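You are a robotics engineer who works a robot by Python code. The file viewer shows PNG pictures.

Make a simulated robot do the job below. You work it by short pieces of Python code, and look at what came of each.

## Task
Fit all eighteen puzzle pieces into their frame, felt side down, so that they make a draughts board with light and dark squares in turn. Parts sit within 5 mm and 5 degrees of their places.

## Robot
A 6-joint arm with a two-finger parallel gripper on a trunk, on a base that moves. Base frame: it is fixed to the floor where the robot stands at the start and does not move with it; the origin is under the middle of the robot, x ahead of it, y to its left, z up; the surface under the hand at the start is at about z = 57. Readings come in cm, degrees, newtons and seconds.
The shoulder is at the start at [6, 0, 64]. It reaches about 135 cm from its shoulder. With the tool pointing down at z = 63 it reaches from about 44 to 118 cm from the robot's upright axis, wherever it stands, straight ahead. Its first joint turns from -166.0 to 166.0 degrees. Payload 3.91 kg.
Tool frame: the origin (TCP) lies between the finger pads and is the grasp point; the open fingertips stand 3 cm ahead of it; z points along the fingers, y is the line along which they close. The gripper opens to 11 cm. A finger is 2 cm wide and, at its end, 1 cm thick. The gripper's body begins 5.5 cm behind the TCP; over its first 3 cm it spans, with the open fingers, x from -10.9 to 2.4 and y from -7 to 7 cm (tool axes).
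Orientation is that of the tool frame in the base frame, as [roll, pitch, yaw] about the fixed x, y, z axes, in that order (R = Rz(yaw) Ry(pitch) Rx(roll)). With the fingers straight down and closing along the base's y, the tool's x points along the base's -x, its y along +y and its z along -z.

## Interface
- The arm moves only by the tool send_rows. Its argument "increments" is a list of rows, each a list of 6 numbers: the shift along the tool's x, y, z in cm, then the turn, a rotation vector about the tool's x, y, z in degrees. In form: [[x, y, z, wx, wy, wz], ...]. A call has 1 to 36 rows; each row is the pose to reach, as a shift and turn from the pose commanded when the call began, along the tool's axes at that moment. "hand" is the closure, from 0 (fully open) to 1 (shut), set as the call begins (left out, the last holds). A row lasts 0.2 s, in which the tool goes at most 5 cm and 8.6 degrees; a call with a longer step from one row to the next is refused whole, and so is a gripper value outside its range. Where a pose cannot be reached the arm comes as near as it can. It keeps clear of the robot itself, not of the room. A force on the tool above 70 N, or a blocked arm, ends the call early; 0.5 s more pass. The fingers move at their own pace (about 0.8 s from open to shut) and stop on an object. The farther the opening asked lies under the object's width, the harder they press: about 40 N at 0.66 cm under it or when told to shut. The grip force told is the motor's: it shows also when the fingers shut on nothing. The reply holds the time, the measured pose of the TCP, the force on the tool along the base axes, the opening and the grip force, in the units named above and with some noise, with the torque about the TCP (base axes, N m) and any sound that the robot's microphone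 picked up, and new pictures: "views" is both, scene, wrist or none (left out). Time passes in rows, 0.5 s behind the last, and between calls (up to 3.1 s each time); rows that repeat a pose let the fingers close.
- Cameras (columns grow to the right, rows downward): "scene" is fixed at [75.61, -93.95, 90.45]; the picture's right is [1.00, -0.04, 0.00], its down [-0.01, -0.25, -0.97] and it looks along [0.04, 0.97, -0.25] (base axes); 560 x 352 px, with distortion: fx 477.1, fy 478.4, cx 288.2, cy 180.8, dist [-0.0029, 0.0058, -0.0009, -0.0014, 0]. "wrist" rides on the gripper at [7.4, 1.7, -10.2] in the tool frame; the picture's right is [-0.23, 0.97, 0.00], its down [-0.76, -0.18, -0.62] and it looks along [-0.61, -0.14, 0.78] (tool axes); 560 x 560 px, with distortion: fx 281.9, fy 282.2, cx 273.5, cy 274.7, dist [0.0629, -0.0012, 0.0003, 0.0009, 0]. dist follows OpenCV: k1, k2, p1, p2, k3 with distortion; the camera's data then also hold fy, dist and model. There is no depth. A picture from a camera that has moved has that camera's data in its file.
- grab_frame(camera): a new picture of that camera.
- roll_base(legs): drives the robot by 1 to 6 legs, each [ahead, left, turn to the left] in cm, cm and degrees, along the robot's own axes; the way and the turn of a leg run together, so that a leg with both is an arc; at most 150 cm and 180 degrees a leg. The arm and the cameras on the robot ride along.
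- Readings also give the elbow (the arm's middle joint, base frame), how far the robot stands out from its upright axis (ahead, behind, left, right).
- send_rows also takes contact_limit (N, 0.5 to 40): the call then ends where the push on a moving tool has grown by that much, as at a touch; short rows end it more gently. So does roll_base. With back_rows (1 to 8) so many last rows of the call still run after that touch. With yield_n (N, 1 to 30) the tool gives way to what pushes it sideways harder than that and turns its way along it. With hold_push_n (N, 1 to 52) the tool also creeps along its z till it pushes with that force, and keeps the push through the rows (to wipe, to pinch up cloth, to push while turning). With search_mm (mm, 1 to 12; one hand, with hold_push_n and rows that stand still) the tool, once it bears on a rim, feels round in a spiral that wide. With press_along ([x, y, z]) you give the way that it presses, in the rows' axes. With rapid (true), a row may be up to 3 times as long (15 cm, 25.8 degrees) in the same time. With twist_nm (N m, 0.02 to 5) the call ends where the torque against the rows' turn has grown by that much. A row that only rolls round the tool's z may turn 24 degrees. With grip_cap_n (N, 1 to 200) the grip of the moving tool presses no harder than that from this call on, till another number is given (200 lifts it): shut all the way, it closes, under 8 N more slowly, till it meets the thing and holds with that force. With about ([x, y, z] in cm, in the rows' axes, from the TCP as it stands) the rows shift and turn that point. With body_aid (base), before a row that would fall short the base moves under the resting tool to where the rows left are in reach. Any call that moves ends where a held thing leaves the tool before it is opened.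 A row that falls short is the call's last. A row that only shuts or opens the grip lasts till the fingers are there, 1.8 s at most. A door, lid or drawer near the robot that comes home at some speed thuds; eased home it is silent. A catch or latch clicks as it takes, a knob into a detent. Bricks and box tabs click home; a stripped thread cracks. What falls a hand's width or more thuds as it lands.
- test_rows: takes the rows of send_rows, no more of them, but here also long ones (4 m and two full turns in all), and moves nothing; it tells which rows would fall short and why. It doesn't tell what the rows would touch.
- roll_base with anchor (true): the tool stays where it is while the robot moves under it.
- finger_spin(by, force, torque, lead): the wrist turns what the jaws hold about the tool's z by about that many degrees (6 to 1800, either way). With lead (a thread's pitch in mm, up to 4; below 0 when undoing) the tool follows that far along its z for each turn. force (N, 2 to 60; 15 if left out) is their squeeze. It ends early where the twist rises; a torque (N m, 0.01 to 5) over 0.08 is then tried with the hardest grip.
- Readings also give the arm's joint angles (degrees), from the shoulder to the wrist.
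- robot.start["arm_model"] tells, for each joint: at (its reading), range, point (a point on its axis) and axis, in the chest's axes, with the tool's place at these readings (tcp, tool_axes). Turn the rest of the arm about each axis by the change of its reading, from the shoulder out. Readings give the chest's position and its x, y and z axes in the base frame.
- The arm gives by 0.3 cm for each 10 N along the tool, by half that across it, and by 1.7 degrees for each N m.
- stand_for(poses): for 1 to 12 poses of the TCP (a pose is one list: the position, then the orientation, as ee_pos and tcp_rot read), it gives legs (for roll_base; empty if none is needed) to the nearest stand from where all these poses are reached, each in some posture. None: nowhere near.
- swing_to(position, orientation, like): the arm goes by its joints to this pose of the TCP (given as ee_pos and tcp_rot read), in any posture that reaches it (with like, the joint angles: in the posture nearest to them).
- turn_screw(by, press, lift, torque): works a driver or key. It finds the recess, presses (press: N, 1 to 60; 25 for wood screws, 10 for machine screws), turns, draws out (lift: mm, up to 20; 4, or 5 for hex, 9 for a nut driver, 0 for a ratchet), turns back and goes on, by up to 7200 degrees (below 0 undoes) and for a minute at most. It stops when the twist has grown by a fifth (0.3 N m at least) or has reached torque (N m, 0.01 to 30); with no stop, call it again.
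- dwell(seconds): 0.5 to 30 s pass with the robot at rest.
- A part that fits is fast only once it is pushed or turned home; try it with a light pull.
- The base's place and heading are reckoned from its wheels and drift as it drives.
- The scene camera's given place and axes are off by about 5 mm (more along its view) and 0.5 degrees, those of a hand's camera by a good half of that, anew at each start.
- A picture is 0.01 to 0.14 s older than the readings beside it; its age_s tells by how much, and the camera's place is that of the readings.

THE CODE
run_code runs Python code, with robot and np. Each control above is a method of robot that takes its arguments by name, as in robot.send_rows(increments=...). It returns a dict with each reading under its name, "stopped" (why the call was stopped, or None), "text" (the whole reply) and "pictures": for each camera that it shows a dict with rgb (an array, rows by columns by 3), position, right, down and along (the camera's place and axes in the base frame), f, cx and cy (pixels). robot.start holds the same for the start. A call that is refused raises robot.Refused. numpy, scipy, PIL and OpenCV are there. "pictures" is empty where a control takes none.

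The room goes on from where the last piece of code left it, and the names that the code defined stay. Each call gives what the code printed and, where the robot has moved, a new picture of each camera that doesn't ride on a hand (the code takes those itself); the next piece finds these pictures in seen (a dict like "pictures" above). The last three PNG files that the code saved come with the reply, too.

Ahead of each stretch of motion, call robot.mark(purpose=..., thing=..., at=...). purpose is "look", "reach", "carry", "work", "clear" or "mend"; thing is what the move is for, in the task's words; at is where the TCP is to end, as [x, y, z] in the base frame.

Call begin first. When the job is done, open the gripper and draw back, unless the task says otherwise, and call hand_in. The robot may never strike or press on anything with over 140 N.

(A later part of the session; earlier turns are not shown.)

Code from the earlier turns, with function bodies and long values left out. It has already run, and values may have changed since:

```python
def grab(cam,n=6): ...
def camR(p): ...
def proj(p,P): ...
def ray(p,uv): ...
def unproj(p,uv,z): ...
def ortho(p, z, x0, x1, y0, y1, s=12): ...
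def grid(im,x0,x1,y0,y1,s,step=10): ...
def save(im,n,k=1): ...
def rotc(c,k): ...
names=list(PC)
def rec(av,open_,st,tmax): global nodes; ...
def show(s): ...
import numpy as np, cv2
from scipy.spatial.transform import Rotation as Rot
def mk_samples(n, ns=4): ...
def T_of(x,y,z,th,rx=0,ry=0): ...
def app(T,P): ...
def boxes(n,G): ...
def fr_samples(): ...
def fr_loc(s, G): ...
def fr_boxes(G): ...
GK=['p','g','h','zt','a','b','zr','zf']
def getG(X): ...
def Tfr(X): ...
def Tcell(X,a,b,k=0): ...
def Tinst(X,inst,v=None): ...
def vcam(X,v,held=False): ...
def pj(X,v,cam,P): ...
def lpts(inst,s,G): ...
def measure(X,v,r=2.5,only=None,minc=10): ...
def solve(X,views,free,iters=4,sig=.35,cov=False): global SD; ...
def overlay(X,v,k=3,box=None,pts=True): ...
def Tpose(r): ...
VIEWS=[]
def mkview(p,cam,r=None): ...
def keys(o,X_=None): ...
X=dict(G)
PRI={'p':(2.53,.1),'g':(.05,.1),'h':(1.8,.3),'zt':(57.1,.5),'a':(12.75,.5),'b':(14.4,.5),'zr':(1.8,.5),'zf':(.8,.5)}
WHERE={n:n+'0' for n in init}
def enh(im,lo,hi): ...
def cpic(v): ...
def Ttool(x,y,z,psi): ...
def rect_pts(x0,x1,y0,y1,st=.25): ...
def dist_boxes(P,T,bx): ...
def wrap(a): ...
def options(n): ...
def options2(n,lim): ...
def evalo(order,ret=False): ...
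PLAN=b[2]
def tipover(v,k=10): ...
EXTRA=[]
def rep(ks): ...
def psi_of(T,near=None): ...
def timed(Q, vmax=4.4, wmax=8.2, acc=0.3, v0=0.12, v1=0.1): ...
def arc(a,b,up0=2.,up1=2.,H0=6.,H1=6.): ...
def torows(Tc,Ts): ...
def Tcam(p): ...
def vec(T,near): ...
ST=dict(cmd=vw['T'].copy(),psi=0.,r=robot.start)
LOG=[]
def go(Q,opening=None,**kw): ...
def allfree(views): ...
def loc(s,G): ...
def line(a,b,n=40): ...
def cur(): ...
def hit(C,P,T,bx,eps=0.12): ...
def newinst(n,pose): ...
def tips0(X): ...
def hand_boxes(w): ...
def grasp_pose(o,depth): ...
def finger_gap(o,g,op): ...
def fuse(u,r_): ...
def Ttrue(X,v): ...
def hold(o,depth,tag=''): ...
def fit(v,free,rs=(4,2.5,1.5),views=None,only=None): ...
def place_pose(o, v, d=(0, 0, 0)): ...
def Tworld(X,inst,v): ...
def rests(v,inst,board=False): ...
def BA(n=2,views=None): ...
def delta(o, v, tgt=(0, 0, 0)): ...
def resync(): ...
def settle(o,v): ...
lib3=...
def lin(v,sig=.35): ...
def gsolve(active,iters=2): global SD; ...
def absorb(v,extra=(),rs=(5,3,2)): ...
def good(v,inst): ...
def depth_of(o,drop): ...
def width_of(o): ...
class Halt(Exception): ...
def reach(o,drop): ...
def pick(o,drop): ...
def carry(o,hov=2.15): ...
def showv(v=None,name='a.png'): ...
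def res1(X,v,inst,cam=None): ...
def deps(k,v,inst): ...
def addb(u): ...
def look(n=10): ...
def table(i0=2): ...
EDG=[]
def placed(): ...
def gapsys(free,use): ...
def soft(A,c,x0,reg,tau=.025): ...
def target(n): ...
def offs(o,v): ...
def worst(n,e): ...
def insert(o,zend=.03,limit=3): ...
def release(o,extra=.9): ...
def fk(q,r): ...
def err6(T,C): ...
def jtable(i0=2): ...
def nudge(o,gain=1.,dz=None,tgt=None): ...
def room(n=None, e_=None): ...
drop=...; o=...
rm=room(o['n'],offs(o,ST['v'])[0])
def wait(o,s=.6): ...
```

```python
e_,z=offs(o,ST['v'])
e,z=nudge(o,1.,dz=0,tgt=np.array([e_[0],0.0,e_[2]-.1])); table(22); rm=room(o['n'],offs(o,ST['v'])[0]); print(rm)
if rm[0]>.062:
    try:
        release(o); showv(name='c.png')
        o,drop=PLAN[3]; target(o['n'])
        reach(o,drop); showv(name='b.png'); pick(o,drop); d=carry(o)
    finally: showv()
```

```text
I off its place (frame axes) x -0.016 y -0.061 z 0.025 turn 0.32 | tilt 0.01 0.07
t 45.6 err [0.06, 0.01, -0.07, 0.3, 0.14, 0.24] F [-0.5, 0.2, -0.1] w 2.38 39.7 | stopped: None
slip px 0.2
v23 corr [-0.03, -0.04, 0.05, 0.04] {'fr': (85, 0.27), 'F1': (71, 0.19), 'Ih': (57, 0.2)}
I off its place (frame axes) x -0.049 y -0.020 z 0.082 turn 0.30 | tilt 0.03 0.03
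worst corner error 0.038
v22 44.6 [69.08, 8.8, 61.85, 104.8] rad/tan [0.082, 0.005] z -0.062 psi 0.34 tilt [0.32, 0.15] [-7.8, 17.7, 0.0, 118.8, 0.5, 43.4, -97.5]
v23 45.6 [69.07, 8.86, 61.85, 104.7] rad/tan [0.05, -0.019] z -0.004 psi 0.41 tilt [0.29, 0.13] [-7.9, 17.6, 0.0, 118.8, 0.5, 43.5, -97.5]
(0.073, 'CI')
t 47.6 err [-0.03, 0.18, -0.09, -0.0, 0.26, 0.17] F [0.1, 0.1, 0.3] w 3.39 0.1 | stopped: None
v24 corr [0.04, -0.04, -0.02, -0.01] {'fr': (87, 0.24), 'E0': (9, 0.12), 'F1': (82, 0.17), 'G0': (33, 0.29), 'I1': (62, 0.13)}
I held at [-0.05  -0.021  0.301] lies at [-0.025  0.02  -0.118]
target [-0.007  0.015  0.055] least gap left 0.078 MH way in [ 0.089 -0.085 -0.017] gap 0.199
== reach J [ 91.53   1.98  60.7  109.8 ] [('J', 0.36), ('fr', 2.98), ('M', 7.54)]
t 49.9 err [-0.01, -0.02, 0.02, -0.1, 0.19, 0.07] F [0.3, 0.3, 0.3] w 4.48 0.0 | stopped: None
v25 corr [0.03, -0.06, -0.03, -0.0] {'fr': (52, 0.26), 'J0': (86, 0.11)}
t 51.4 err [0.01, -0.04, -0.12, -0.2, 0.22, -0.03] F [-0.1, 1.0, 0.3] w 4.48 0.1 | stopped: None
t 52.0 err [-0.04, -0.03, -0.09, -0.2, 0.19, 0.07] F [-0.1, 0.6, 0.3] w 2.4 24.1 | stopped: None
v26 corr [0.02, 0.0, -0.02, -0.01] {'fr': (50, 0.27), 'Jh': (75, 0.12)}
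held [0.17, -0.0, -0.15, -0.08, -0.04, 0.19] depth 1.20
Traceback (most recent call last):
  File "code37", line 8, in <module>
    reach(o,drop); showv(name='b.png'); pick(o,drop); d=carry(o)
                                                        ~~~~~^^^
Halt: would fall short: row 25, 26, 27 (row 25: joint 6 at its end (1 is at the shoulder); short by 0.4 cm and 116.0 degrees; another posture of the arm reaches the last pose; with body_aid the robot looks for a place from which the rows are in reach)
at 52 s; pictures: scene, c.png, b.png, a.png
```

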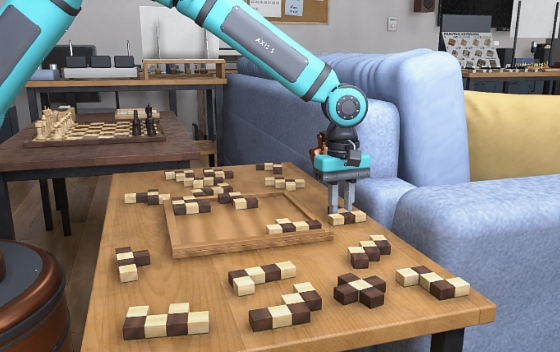

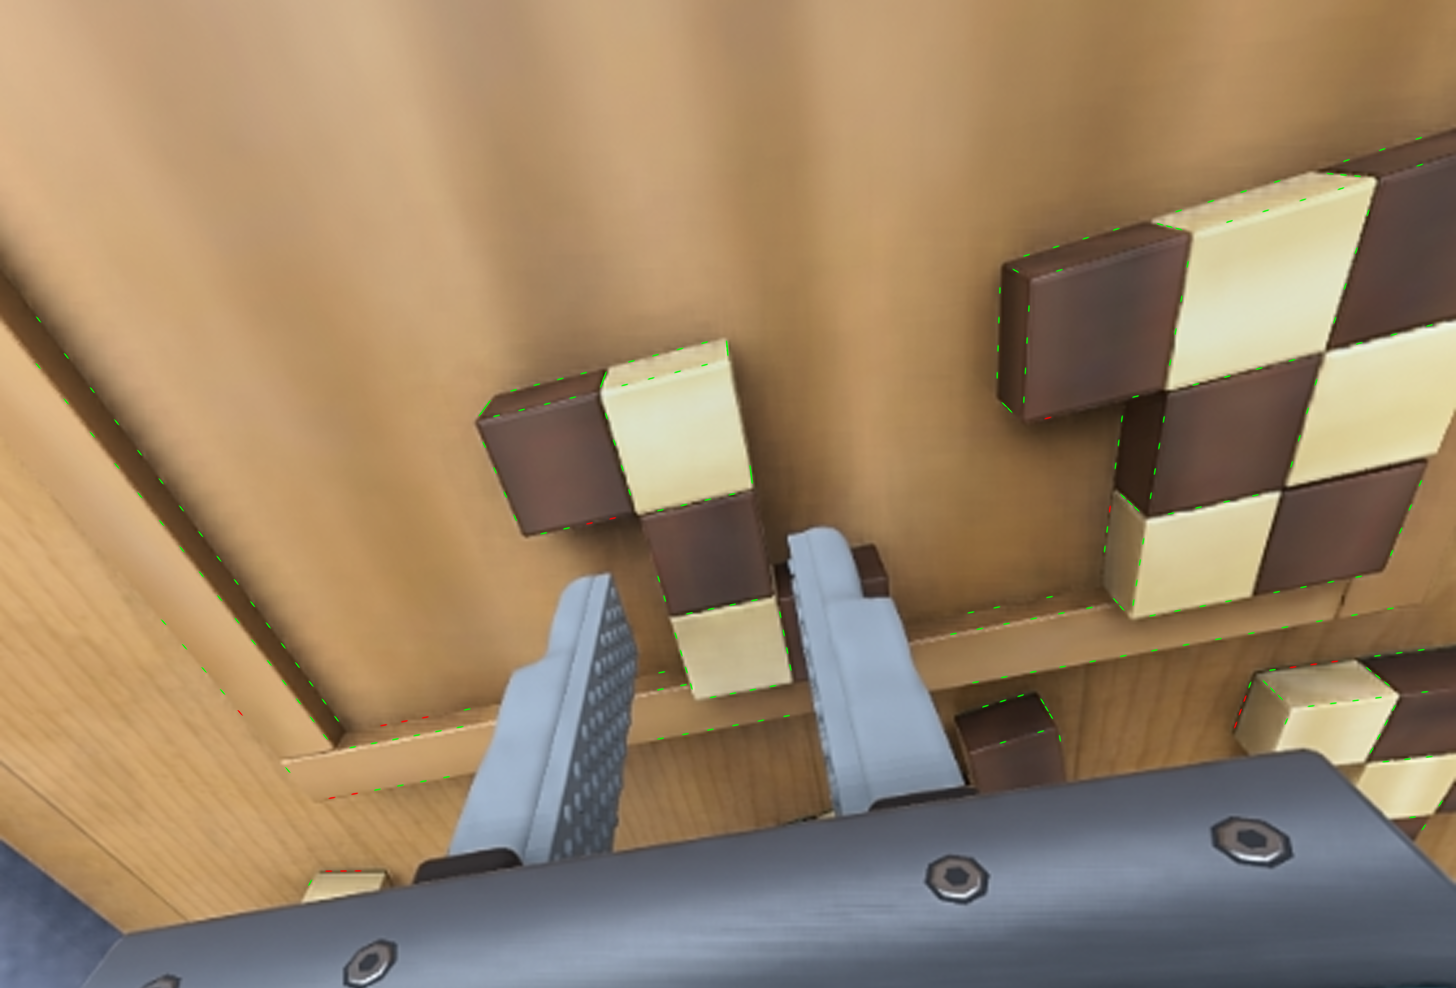

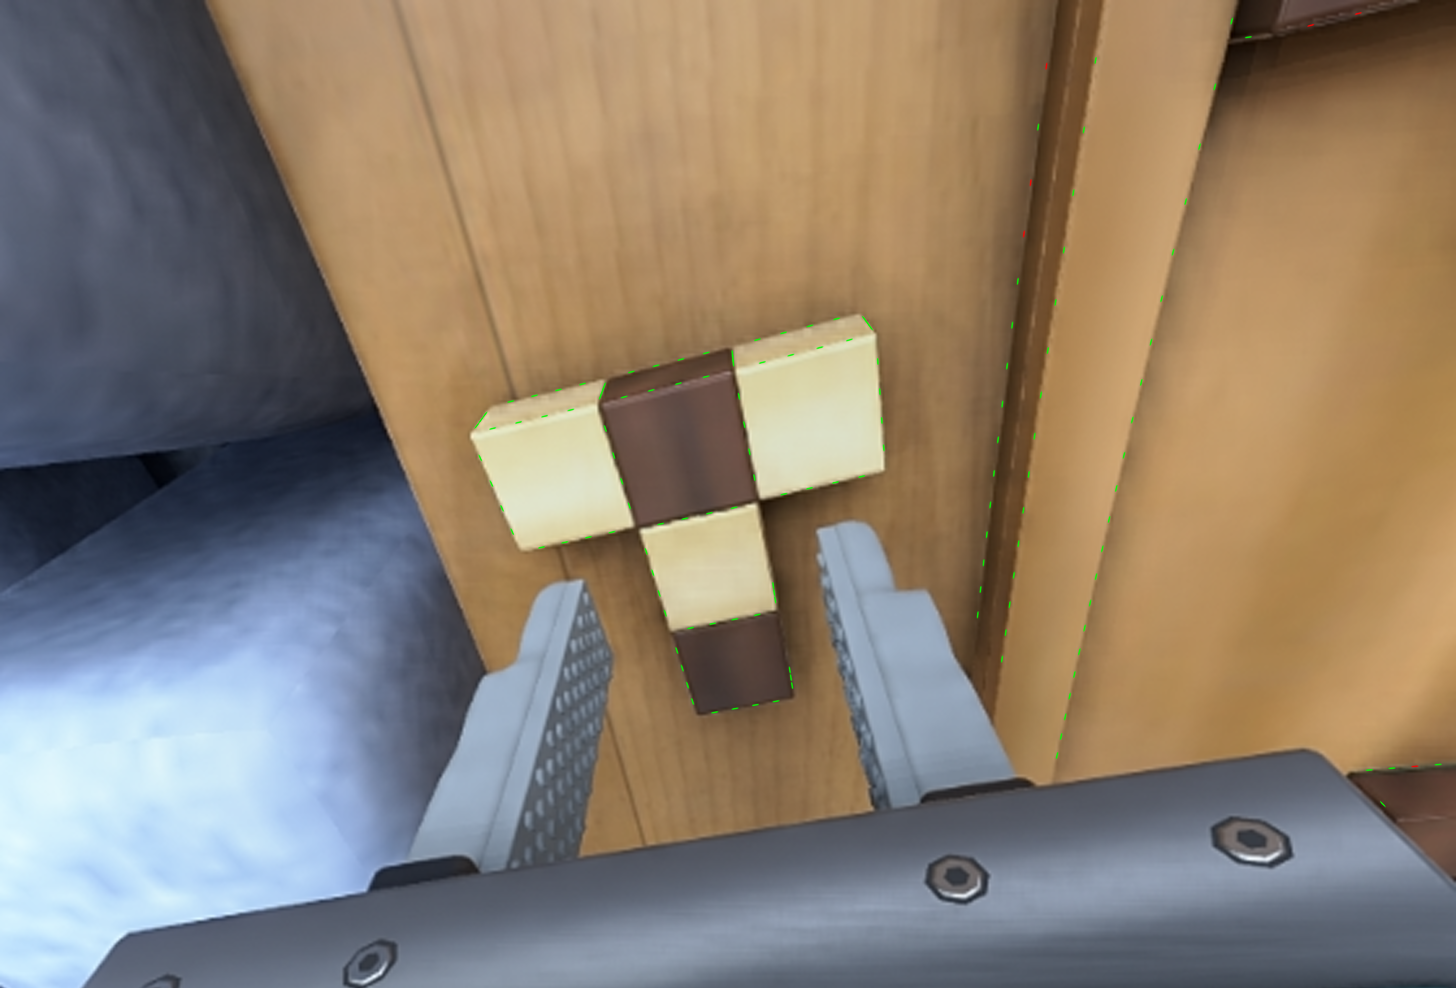

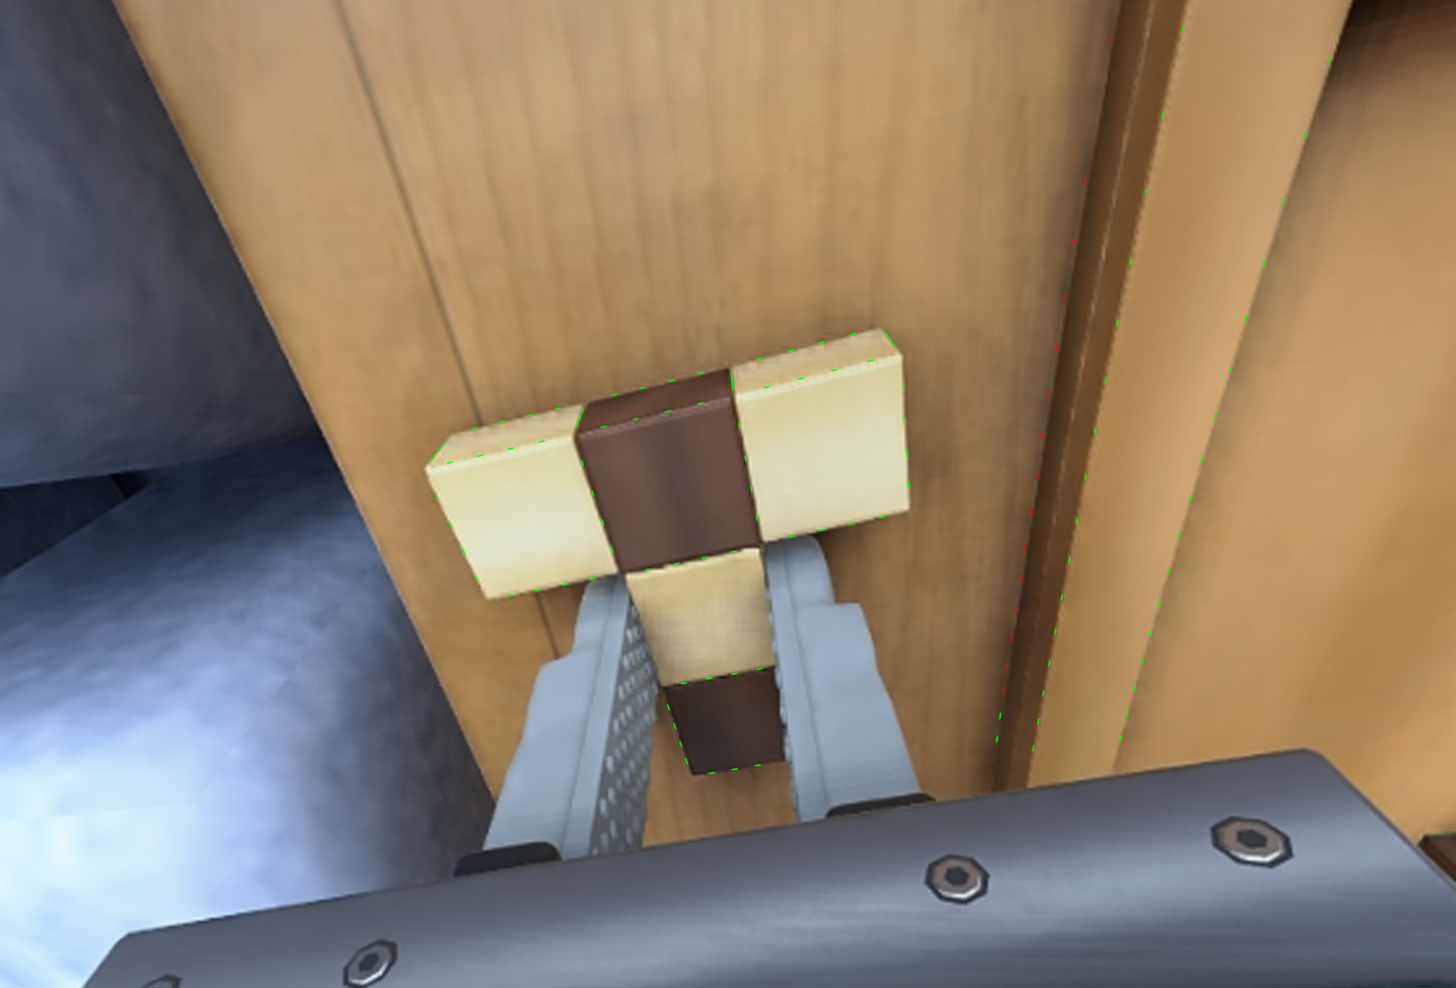

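```python
def torows(Tc,Ts):
    Ti=np.linalg.inv(Tc); o=[]; prev=np.zeros(3)
    for T in Ts:
        D=Ti@T; w=np.degrees(Rot.from_matrix(D[:3,:3]).as_rotvec()); a=np.linalg.norm(w)
        if a>90:
            w2=w*(a-360)/a
            if np.linalg.norm(w2-prev)<np.linalg.norm(w-prev): w=w2
        prev=w; o.append([*D[:3,3].round(4).tolist(),*w.round(4).tolist()])
    return o
HANDP=np.array([(-12.5,4,-3.5),(-12.5,-4,-3.5),(2.4,6,-5.5),(2.4,-6,-5.5),(-3,6,-5.5),(-3,-6,-5.5),(10.3,4.0,-9),(10.3,-.5,-9)])
def sofa(rows):
    Fi=np.linalg.inv(Tfr(X)); m=0
    for q in rows:
        P=app(Fi@Ttool(*q),HANDP); bad=(P[:,1]>5)|((P[:,1]>-33)&(P[:,2]<10))
        if bad.any(): m=max(m,P[bad,0].max())
    return m
def checked(rows):
    t=robot.test_rows(increments=torows(ST['cmd'],[Ttool(*q) for q in rows]))['text']
    if 'every row is in reach' not in t: raise Halt(t)
    if sofa(rows)>27.8: raise Halt('sofa %.1f'%sofa(rows))
    return rows
s3=lib3[lib3.index('def reach'):lib3.index('def showv')].replace("width_of(o)-.5","width_of(o)-.7").replace("    r=go(rows)\n","    checked(rows); r=go(rows)\n").replace("    r=go(rows,op)\n","    checked(rows); r=go(rows,op)\n").replace("off[2]+=.05","off[:2]*=.6")
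exec(s3)
try: d=carry(o)
finally: showv()
```

```text
t 57.9 err [0.15, 0.01, -0.13, 0.02, 0.17, 0.15] F [1.1, -0.4, 0.0] w 2.39 39.1 | stopped: None
slip px 0.43
v27 corr [-0.05, 0.03, -0.0, 0.07] {'fr': (20, 0.07), 'F1': (48, 0.17), 'I1': (15, 0.4), 'Jh': (58, 0.23), 'M1': (10, 0.5)}
J off its place (frame axes) x 0.068 y 0.087 z 2.024 turn 0.11 | tilt 0.08 -0.35
at 58 s; pictures: scene, a.png
```

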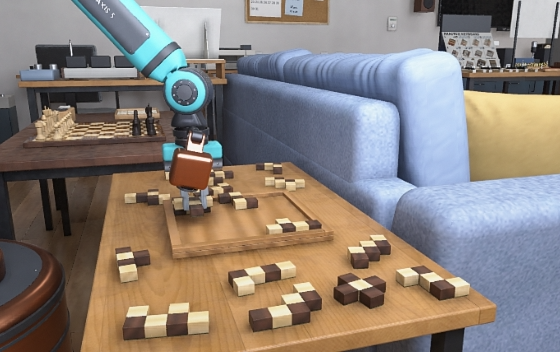

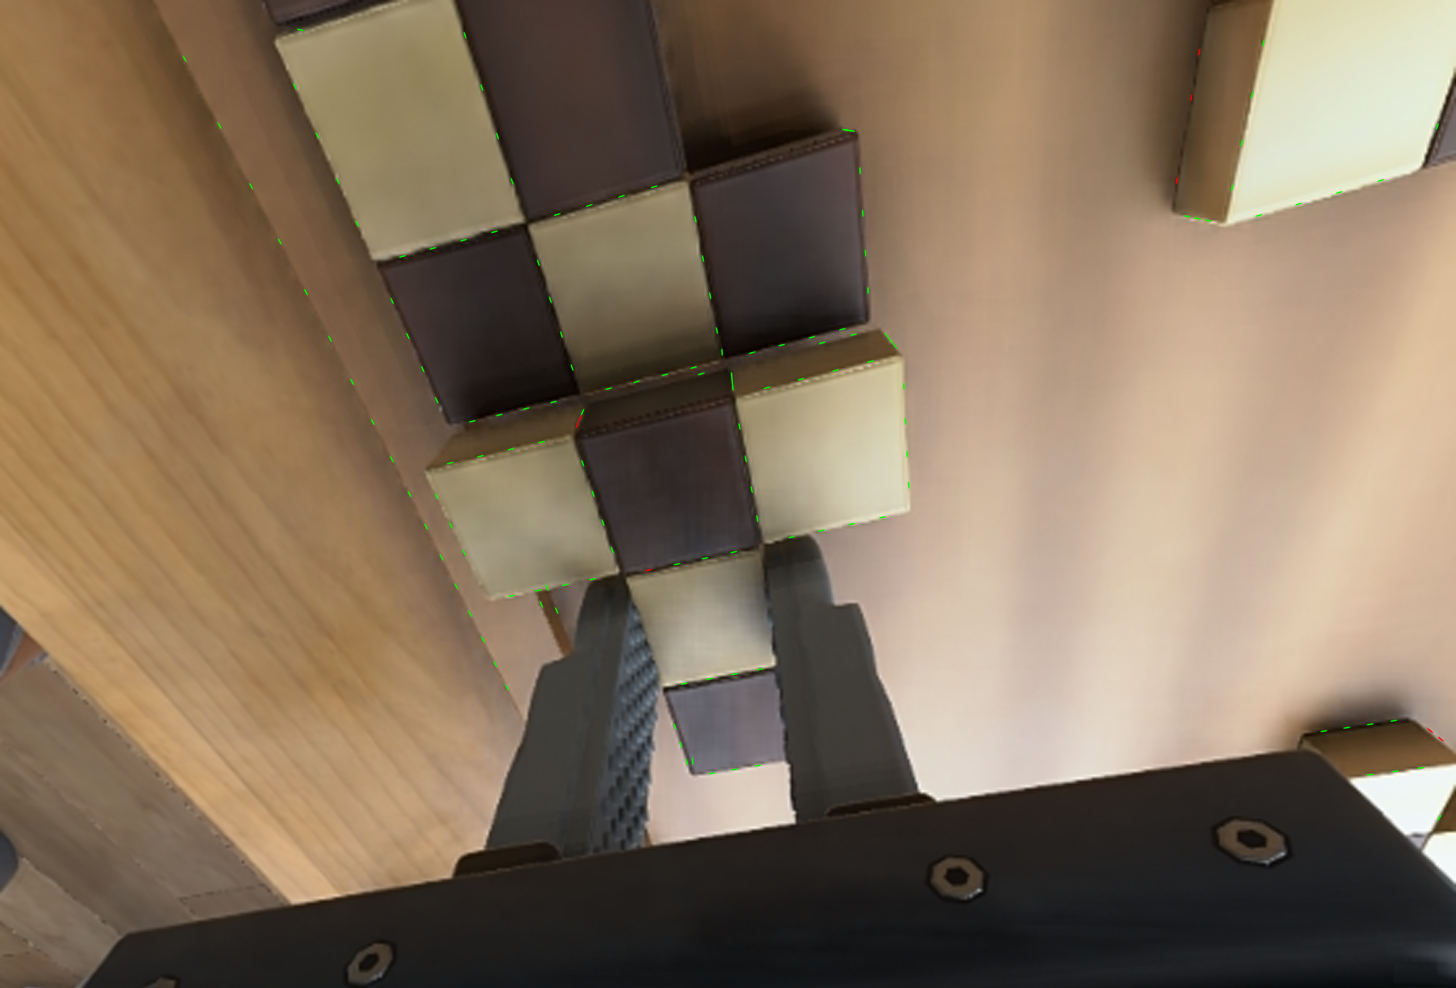

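```python
def insert(o,zend=.07,limit=3):
    n=o['n']; t,ti=target(n); ST['tgt']=t; d=delta(o,ST['v'],t); c0=cur(); hi=WHERE[n]
    sh=np.r_[Tfr(X)[:2,:2]@(ti-t)[:2],0,0]; z0=-d[2]; H=X['h']
    nbr=any((a==n and b in placed()+['#']) or (b==n and a in placed()+['#']) for a,b,_,_ in EDG)
    zs=[max(z0-.1,H+.22)]+([H-.02,H-.26] if nbr else [])
    k=int(np.ceil((zs[-1]-zend-.12)/.48)); zs+=list(np.linspace(zs[-1],zend+.12,k+1)[1:])+[zend]
    rows=np.array([c0+d+[0,0,z_,0]+sh for z_ in zs]); rows[-1]-=sh; rows[-2]-=sh*.6
    r=go(rows,contact_limit=limit)
    if r['stopped']:
        ST['cmd']=Ttool(*rows[np.abs(rows[:,2]-r['ee_pos'][2]).argmin()]); resync()
    v=look(); measure(X,v,3,[hi]); print('slip px',np.median(np.abs(res1(X,v,hi))).round(2))
    absorb(v); ST['v']=v; delta(o,v,t); e_,z=offs(o,v); print('worst corner error %.3f'%worst(n,e_-t),room(n,e_)); return worst(n,e_-t),z
def okay(o):
    n=o['n']; e_,z=offs(o,ST['v']); rm=room(n,e_)[0]; best=room(n,ST['tgt'])[0]
    return rm>=min(.066,best-.012)
def seat(o,nmax=2):
    e,z=insert(o)
    if z>.3: raise Halt('not down')
    for i in range(nmax):
        if okay(o): return
        nudge(o,1.,dz=0); print(room(o['n'],offs(o,ST['v'])[0]))
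    if not okay(o): raise Halt('not accurate yet')
try:
    seat(o); showv(name='b.png'); release(o)
finally: showv(); table(27)
```

```text
target [-0.007  0.012  0.047] least gap left 0.082 MH way in [ 0.089 -0.088 -0.026] gap 0.199
J off its place (frame axes) x 0.068 y 0.087 z 2.024 turn 0.11 | tilt 0.08 -0.35
t 60.1 err [-0.11, 0.07, -0.03, -0.01, 0.12, -0.07] F [2.2, 0.4, 0.0] w 2.39 39.5 | stopped: stopped in row 7: the force on the tool changed by as much as was asked; the commanded pose now lies on the row's line, as far along as the tool got
slip px 0.17
v28 corr [0.09, -0.04, -0.01, 0.0] {'fr': (18, 0.16), 'F1': (36, 0.2), 'I1': (12, 0.31), 'Jh': (46, 0.18)}
J off its place (frame axes) x -0.086 y -0.043 z 0.172 turn -0.04 | tilt -0.13 -0.32
worst corner error 0.086 (0.051, 'DJ')
J off its place (frame axes) x -0.086 y -0.043 z 0.172 turn -0.04 | tilt -0.13 -0.32
t 60.6 err [-0.07, 0.12, 0.13, -0.0, 0.07, 0.12] F [0.9, 0.0, -0.7] w 2.39 39.1 | stopped: None
slip px 0.15
v29 corr [0.02, -0.07, -0.06, -0.02] {'fr': (18, 0.13), 'F1': (43, 0.29), 'I1': (14, 0.46), 'Jh': (56, 0.15)}
J off its place (frame axes) x -0.028 y 0.019 z 0.247 turn 0.06 | tilt 0.08 -0.34
worst corner error 0.022
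(0.094, 'DJ')
t 62.7 err [-0.11, 0.07, -0.14, -0.0, 0.05, 0.22] F [-0.5, -1.1, 0.1] w 3.39 0.1 | stopped: None
v30 corr [0.08, -0.03, 0.05, 0.0] {'fr': (26, 0.07), 'F1': (37, 0.16), 'I1': (16, 0.19), 'J1': (61, 0.14), 'M1': (19, 0.29)}
J held at [-0.027  0.013  0.057] lies at [-0.006  0.005  0.045]
v27 57.9 [61.08, -1.35, 63.87, -75.32] rad/tan [0.028, 0.117] z -0.133 psi 0.12 tilt [0.11, 0.15] [1.4, 9.6, 0.0, 127.9, 0.3, 42.4, 73.7]
v28 60.1 [61.03, -1.44, 61.89, -75.39] rad/tan [-0.046, 0.042] z -0.006 psi 0.02 tilt [0.13, -0.08] [1.5, 10.9, 0.0, 128.8, 0.4, 40.1, 73.6]
v29 60.6 [61.09, -1.36, 61.89, -75.3] rad/tan [-0.06, 0.046] z 0.067 psi 0.02 tilt [0.08, 0.11] [1.4, 10.9, 0.0, 128.6, 0.3, 40.3, 73.7]
v30 62.7 [61.09, -1.36, 64.89, -75.3] rad/tan [-0.064, 0.069] z -0.052 psi 0.03 tilt [0.04, 0.19] [1.4, 8.8, 0.0, 127.4, 0.3, 43.8, 73.7]
at 63 s; pictures: scene, b.png, a.png
```

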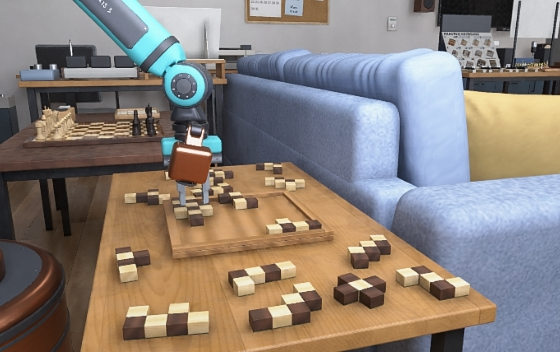

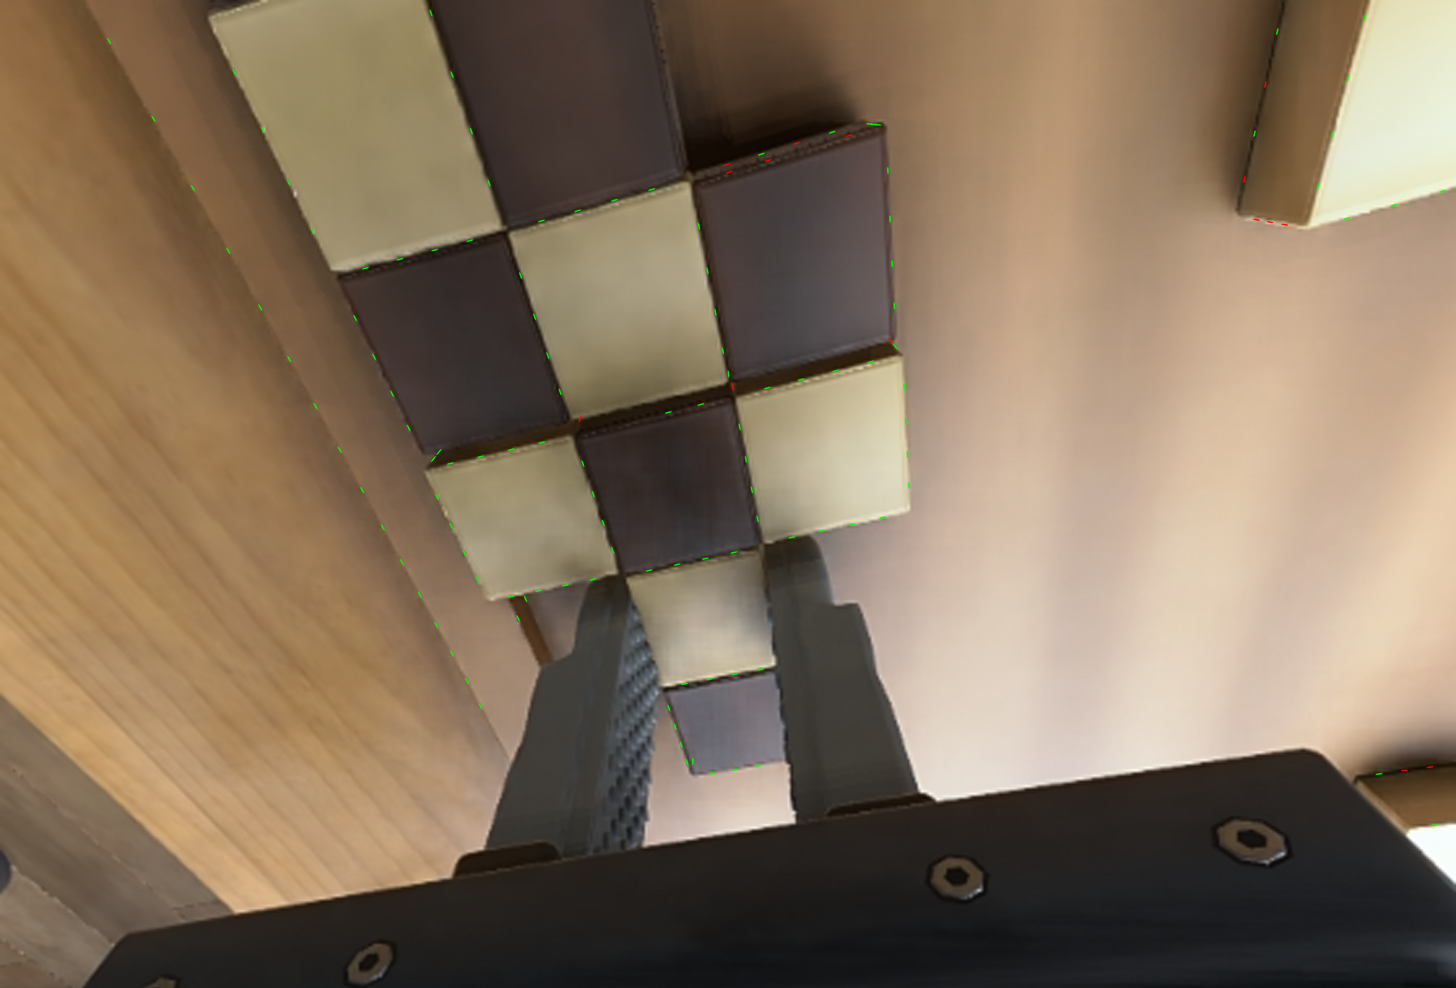

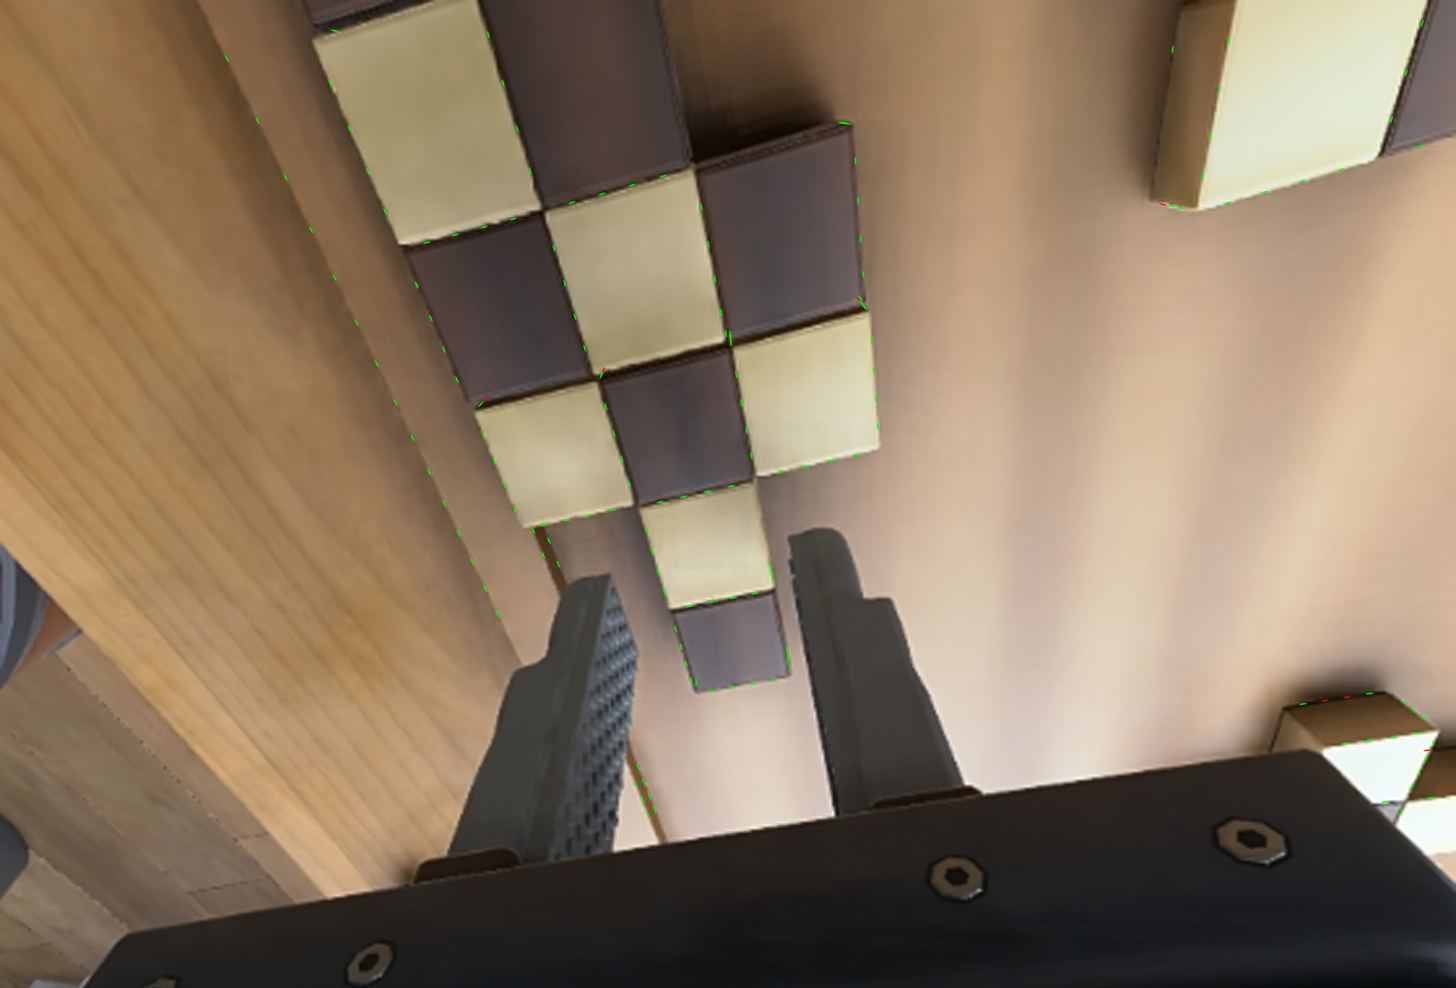

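```python
def exy(u): return (Ttrue(X,u)[:2,3]-u['cmd'][:2,3])
def regress():
    us=[u for u in VIEWS[-16:] if 'cmd' in u]; m=np.mean([exy(u) for u in us],0)
    return .5*(exy(ST['v'])-m)   # part of the present error that tends to vanish on the way down
def insert(o,zend=.07,limit=3):
    n=o['n']; t,ti=target(n); ST['tgt']=t; d=delta(o,ST['v'],t); c0=cur(); hi=WHERE[n]; rg=regress(); d[:2]+=rg; print('regress',rg.round(3))
    sh=np.r_[Tfr(X)[:2,:2]@(ti-t)[:2],0,0]; z0=-d[2]; H=X['h']
    nbr=any((a==n and b in placed()+['#']) or (b==n and a in placed()+['#']) for a,b,_,_ in EDG)
    zs=[max(z0-.1,H+.22)]+([H-.02,H-.26] if nbr else [])
    k=int(np.ceil((zs[-1]-zend-.12)/.48)); zs+=list(np.linspace(zs[-1],zend+.12,k+1)[1:])+[zend]
    rows=np.array([c0+d+[0,0,z_,0]+sh for z_ in zs]); rows[-1]-=sh; rows[-2]-=sh*.6
    r=go(rows,contact_limit=limit)
    if r['stopped']:
        ST['cmd']=Ttool(*rows[np.abs(rows[:,2]-r['ee_pos'][2]).argmin()]); resync()
    v=look(); measure(X,v,3,[hi]); print('slip px',np.median(np.abs(res1(X,v,hi))).round(2))
    absorb(v); ST['v']=v; delta(o,v,t); e_,z=offs(o,v); print('worst corner error %.3f'%worst(n,e_-t),room(n,e_)); return worst(n,e_-t),z
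def fetch(i):
    global o,drop
    o,drop=PLAN[i]
    try:
        reach(o,drop); pick(o,drop); carry(o); target(o['n'])
    finally: showv()
fetch(4)
```

```text
== reach H [ 81.77  27.48  60.7  -88.83] [('H', 0.36), ('fr', 9.11), ('E', 9.87)]
t 65.6 err [0.1, -0.08, -0.2, -0.07, -0.11, 0.3] F [0.1, -0.7, -0.2] w 9.76 0.1 | stopped: None
v31 corr [-0.06, 0.09, 0.02, -0.03] {'E0': (62, 0.27), 'H0': (98, 0.23)}
t 66.9 err [0.05, 0.27, -0.12, -0.15, -0.01, 0.3] F [0.6, -0.2, 0.2] w 9.76 0.1 | stopped: None
t 67.5 err [0.04, 0.22, -0.1, -0.25, 0.0, -0.1] F [-0.1, 0.2, -0.1] w 7.64 23.7 | stopped: None
v32 corr [-0.0, 0.0, -0.0, 0.0] {'E0': (40, 0.31), 'Hh': (83, 0.21)}
held [-0.19, 0.03, 0.08, -0.03, 0.07, 0.12] depth 0.97
t 73.4 err [-0.04, 0.21, -0.12, -0.2, -0.05, 0.19] F [-0.2, -0.8, 0.1] w 7.6 39.4 | stopped: None
slip px 0.51
v33 corr [-0.04, -0.04, 0.03, 0.06] {'fr': (84, 0.47), 'Hh': (87, 0.25), 'J1': (34, 0.23), 'M1': (56, 0.17)}
H off its place (frame axes) x -0.026 y 0.164 z 2.087 turn -0.16 | tilt 0.15 0.07
target [0.018 0.009 0.177] least gap left 0.077 MH way in [0.016 0.109 0.249] gap 0.079
at 73 s; pictures: scene, a.png
```

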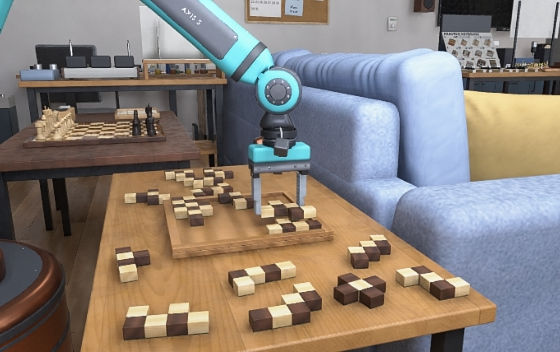

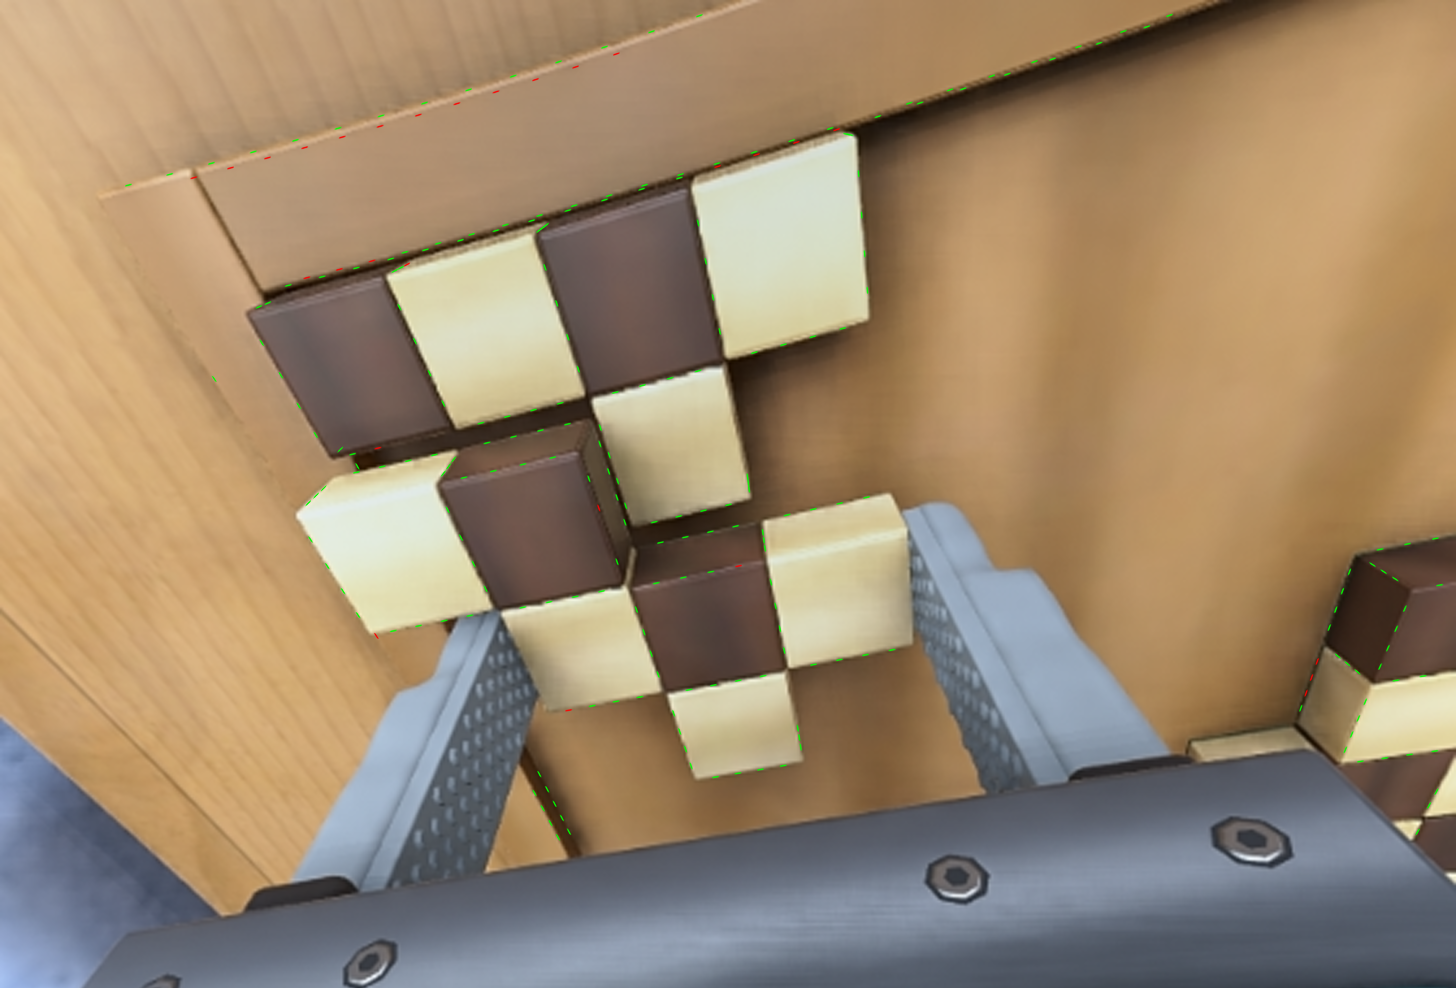

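```python
def alone(v,inst,sds=dict(x=.1,y=.1,z=.04,t=1,rx=.3,ry=.5)):
    ks=keys(inst)+[v['id']+'.b',v['id']+'.c']; X0={k:X[k] for k in ks}; P0={k:PRI[k] for k in ks}; M0=v['M']; E0=EXTRA[:]; sd0=SD
    for k in keys(inst): PRI[k]=(X[k],sds[k.split('.')[1]])
    v['M']={inst:M0[inst]}; EXTRA[:]=[]
    s=solve(X,[v],ks,4); out={k.split('.')[1]:round(X[k]-X0[k],3) for k in ks}
    X.update(X0); PRI.update(P0); v['M']=M0; EXTRA[:]=E0; globals()['SD']=sd0; return out,s
for u in VIEWS:
    for i in u['M']:
        if i[1]=='h' and i[0] in 'JHM': print(u['id'],i,alone(u,i))
rep(GK+keys('fr')+keys('M1')+keys('F1')+keys('I1')+keys('J1'))
save(overlay(X,ST['v'],6,(90,90,370,330)),'a.png')
```

```text
v10 Mh ({'x': np.float64(-0.014), 'y': np.float64(-0.0), 'z': np.float64(-0.009), 't': np.float64(0.062), 'rx': np.float64(-0.047), 'ry': np.float64(-0.005), 'b': np.float64(-0.021), 'c': np.float64(-0.093)}, (73, 0.1921514712351896))
v11 Mh ({'x': np.float64(0.008), 'y': np.float64(-0.004), 'z': np.float64(-0.003), 't': np.float64(-0.084), 'rx': np.float64(-0.118), 'ry': np.float64(0.004), 'b': np.float64(0.045), 'c': np.float64(0.019)}, (74, 0.10204858118727514))
v12 Mh ({'x': np.float64(0.008), 'y': np.float64(-0.004), 'z': np.float64(-0.005), 't': np.float64(-0.075), 'rx': np.float64(-0.112), 'ry': np.float64(-0.03), 'b': np.float64(-0.021), 'c': np.float64(0.081)}, (68, 0.09823629196522304))
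v13 Mh ({'x': np.float64(0.008), 'y': np.float64(-0.004), 'z': np.float64(-0.006), 't': np.float64(-0.063), 'rx': np.float64(-0.113), 'ry': np.float64(-0.022), 'b': np.float64(-0.015), 'c': np.float64(0.073)}, (67, 0.13125577445217995))
v26 Jh ({'x': np.float64(0.013), 'y': np.float64(-0.003), 'z': np.float64(0.002), 't': np.float64(-0.029), 'rx': np.float64(-0.005), 'ry': np.float64(0.055), 'b': np.float64(0.078), 'c': np.float64(-0.049)}, (75, 0.1199607825245878))
v27 Jh ({'x': np.float64(-0.016), 'y': np.float64(0.005), 'z': np.float64(0.003), 't': np.float64(-0.026), 'rx': np.float64(0.041), 'ry': np.float64(0.101), 'b': np.float64(0.114), 'c': np.float64(-0.167)}, (58, 0.17031138359920095))
v28 Jh ({'x': np.float64(-0.018), 'y': np.float64(0.006), 'z': np.float64(0.001), 't': np.float64(0.002), 'rx': np.float64(0.038), 'ry': np.float64(0.17), 'b': np.float64(0.059), 'c': np.float64(-0.156)}, (46, 0.11493151462297238))
v29 Jh ({'x': np.float64(-0.012), 'y': np.float64(0.006), 'z': np.float64(-0.003), 't': np.float64(-0.008), 'rx': np.float64(0.034), 'ry': np.float64(0.109), 'b': np.float64(0.037), 'c': np.float64(-0.124)}, (56, 0.13815228789314848))
v32 Hh ({'x': np.float64(-0.014), 'y': np.float64(0.006), 'z': np.float64(0.004), 't': np.float64(-0.038), 'rx': np.float64(0.004), 'ry': np.float64(-0.025), 'b': np.float64(0.078), 'c': np.float64(-0.014)}, (83, 0.17870267202073778))
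v33 Hh ({'x': np.float64(0.013), 'y': np.float64(-0.009), 'z': np.float64(0.004), 't': np.float64(0.045), 'rx': np.float64(-0.011), 'ry': np.float64(0.014), 'b': np.float64(0.043), 'c': np.float64(0.031)}, (87, 0.13121982552268677))
{'p': (2.604, 0.003), 'g': (0.057, 0.003), 'h': (1.689, 0.017), 'zt': (57.062, 0.032), 'a': (13.077, 0.01), 'b': (14.774, 0.011), 'zr': (1.966, 0.019), 'zf': (1.174, 0.014), 'cv': (0.012, 0.004), 'dz0': (0.012, 0.003), 'fr.x': (70.176, 0.013), 'fr.y': (-0.111, 0.014), 'fr.t': (14.732, 0.041), 'M1.x': (0.068, 0.017), 'M1.y': (-0.003, 0.014), 'M1.t': (0.446, 0.142), 'F1.x': (-0.074, 0.011), 'F1.y': (0.024, 0.011), 'F1.t': (0.073, 0.069), 'I1.x': (-0.025, 0.014), 'I1.y': (0.018, 0.014), 'I1.t': (-0.171, 0.192), 'J1.x': (-0.006, 0.014), 'J1.y': (0.0, 0.016), 'J1.t': (0.03, 0.194)}
at 73 s; pictures: a.png
```

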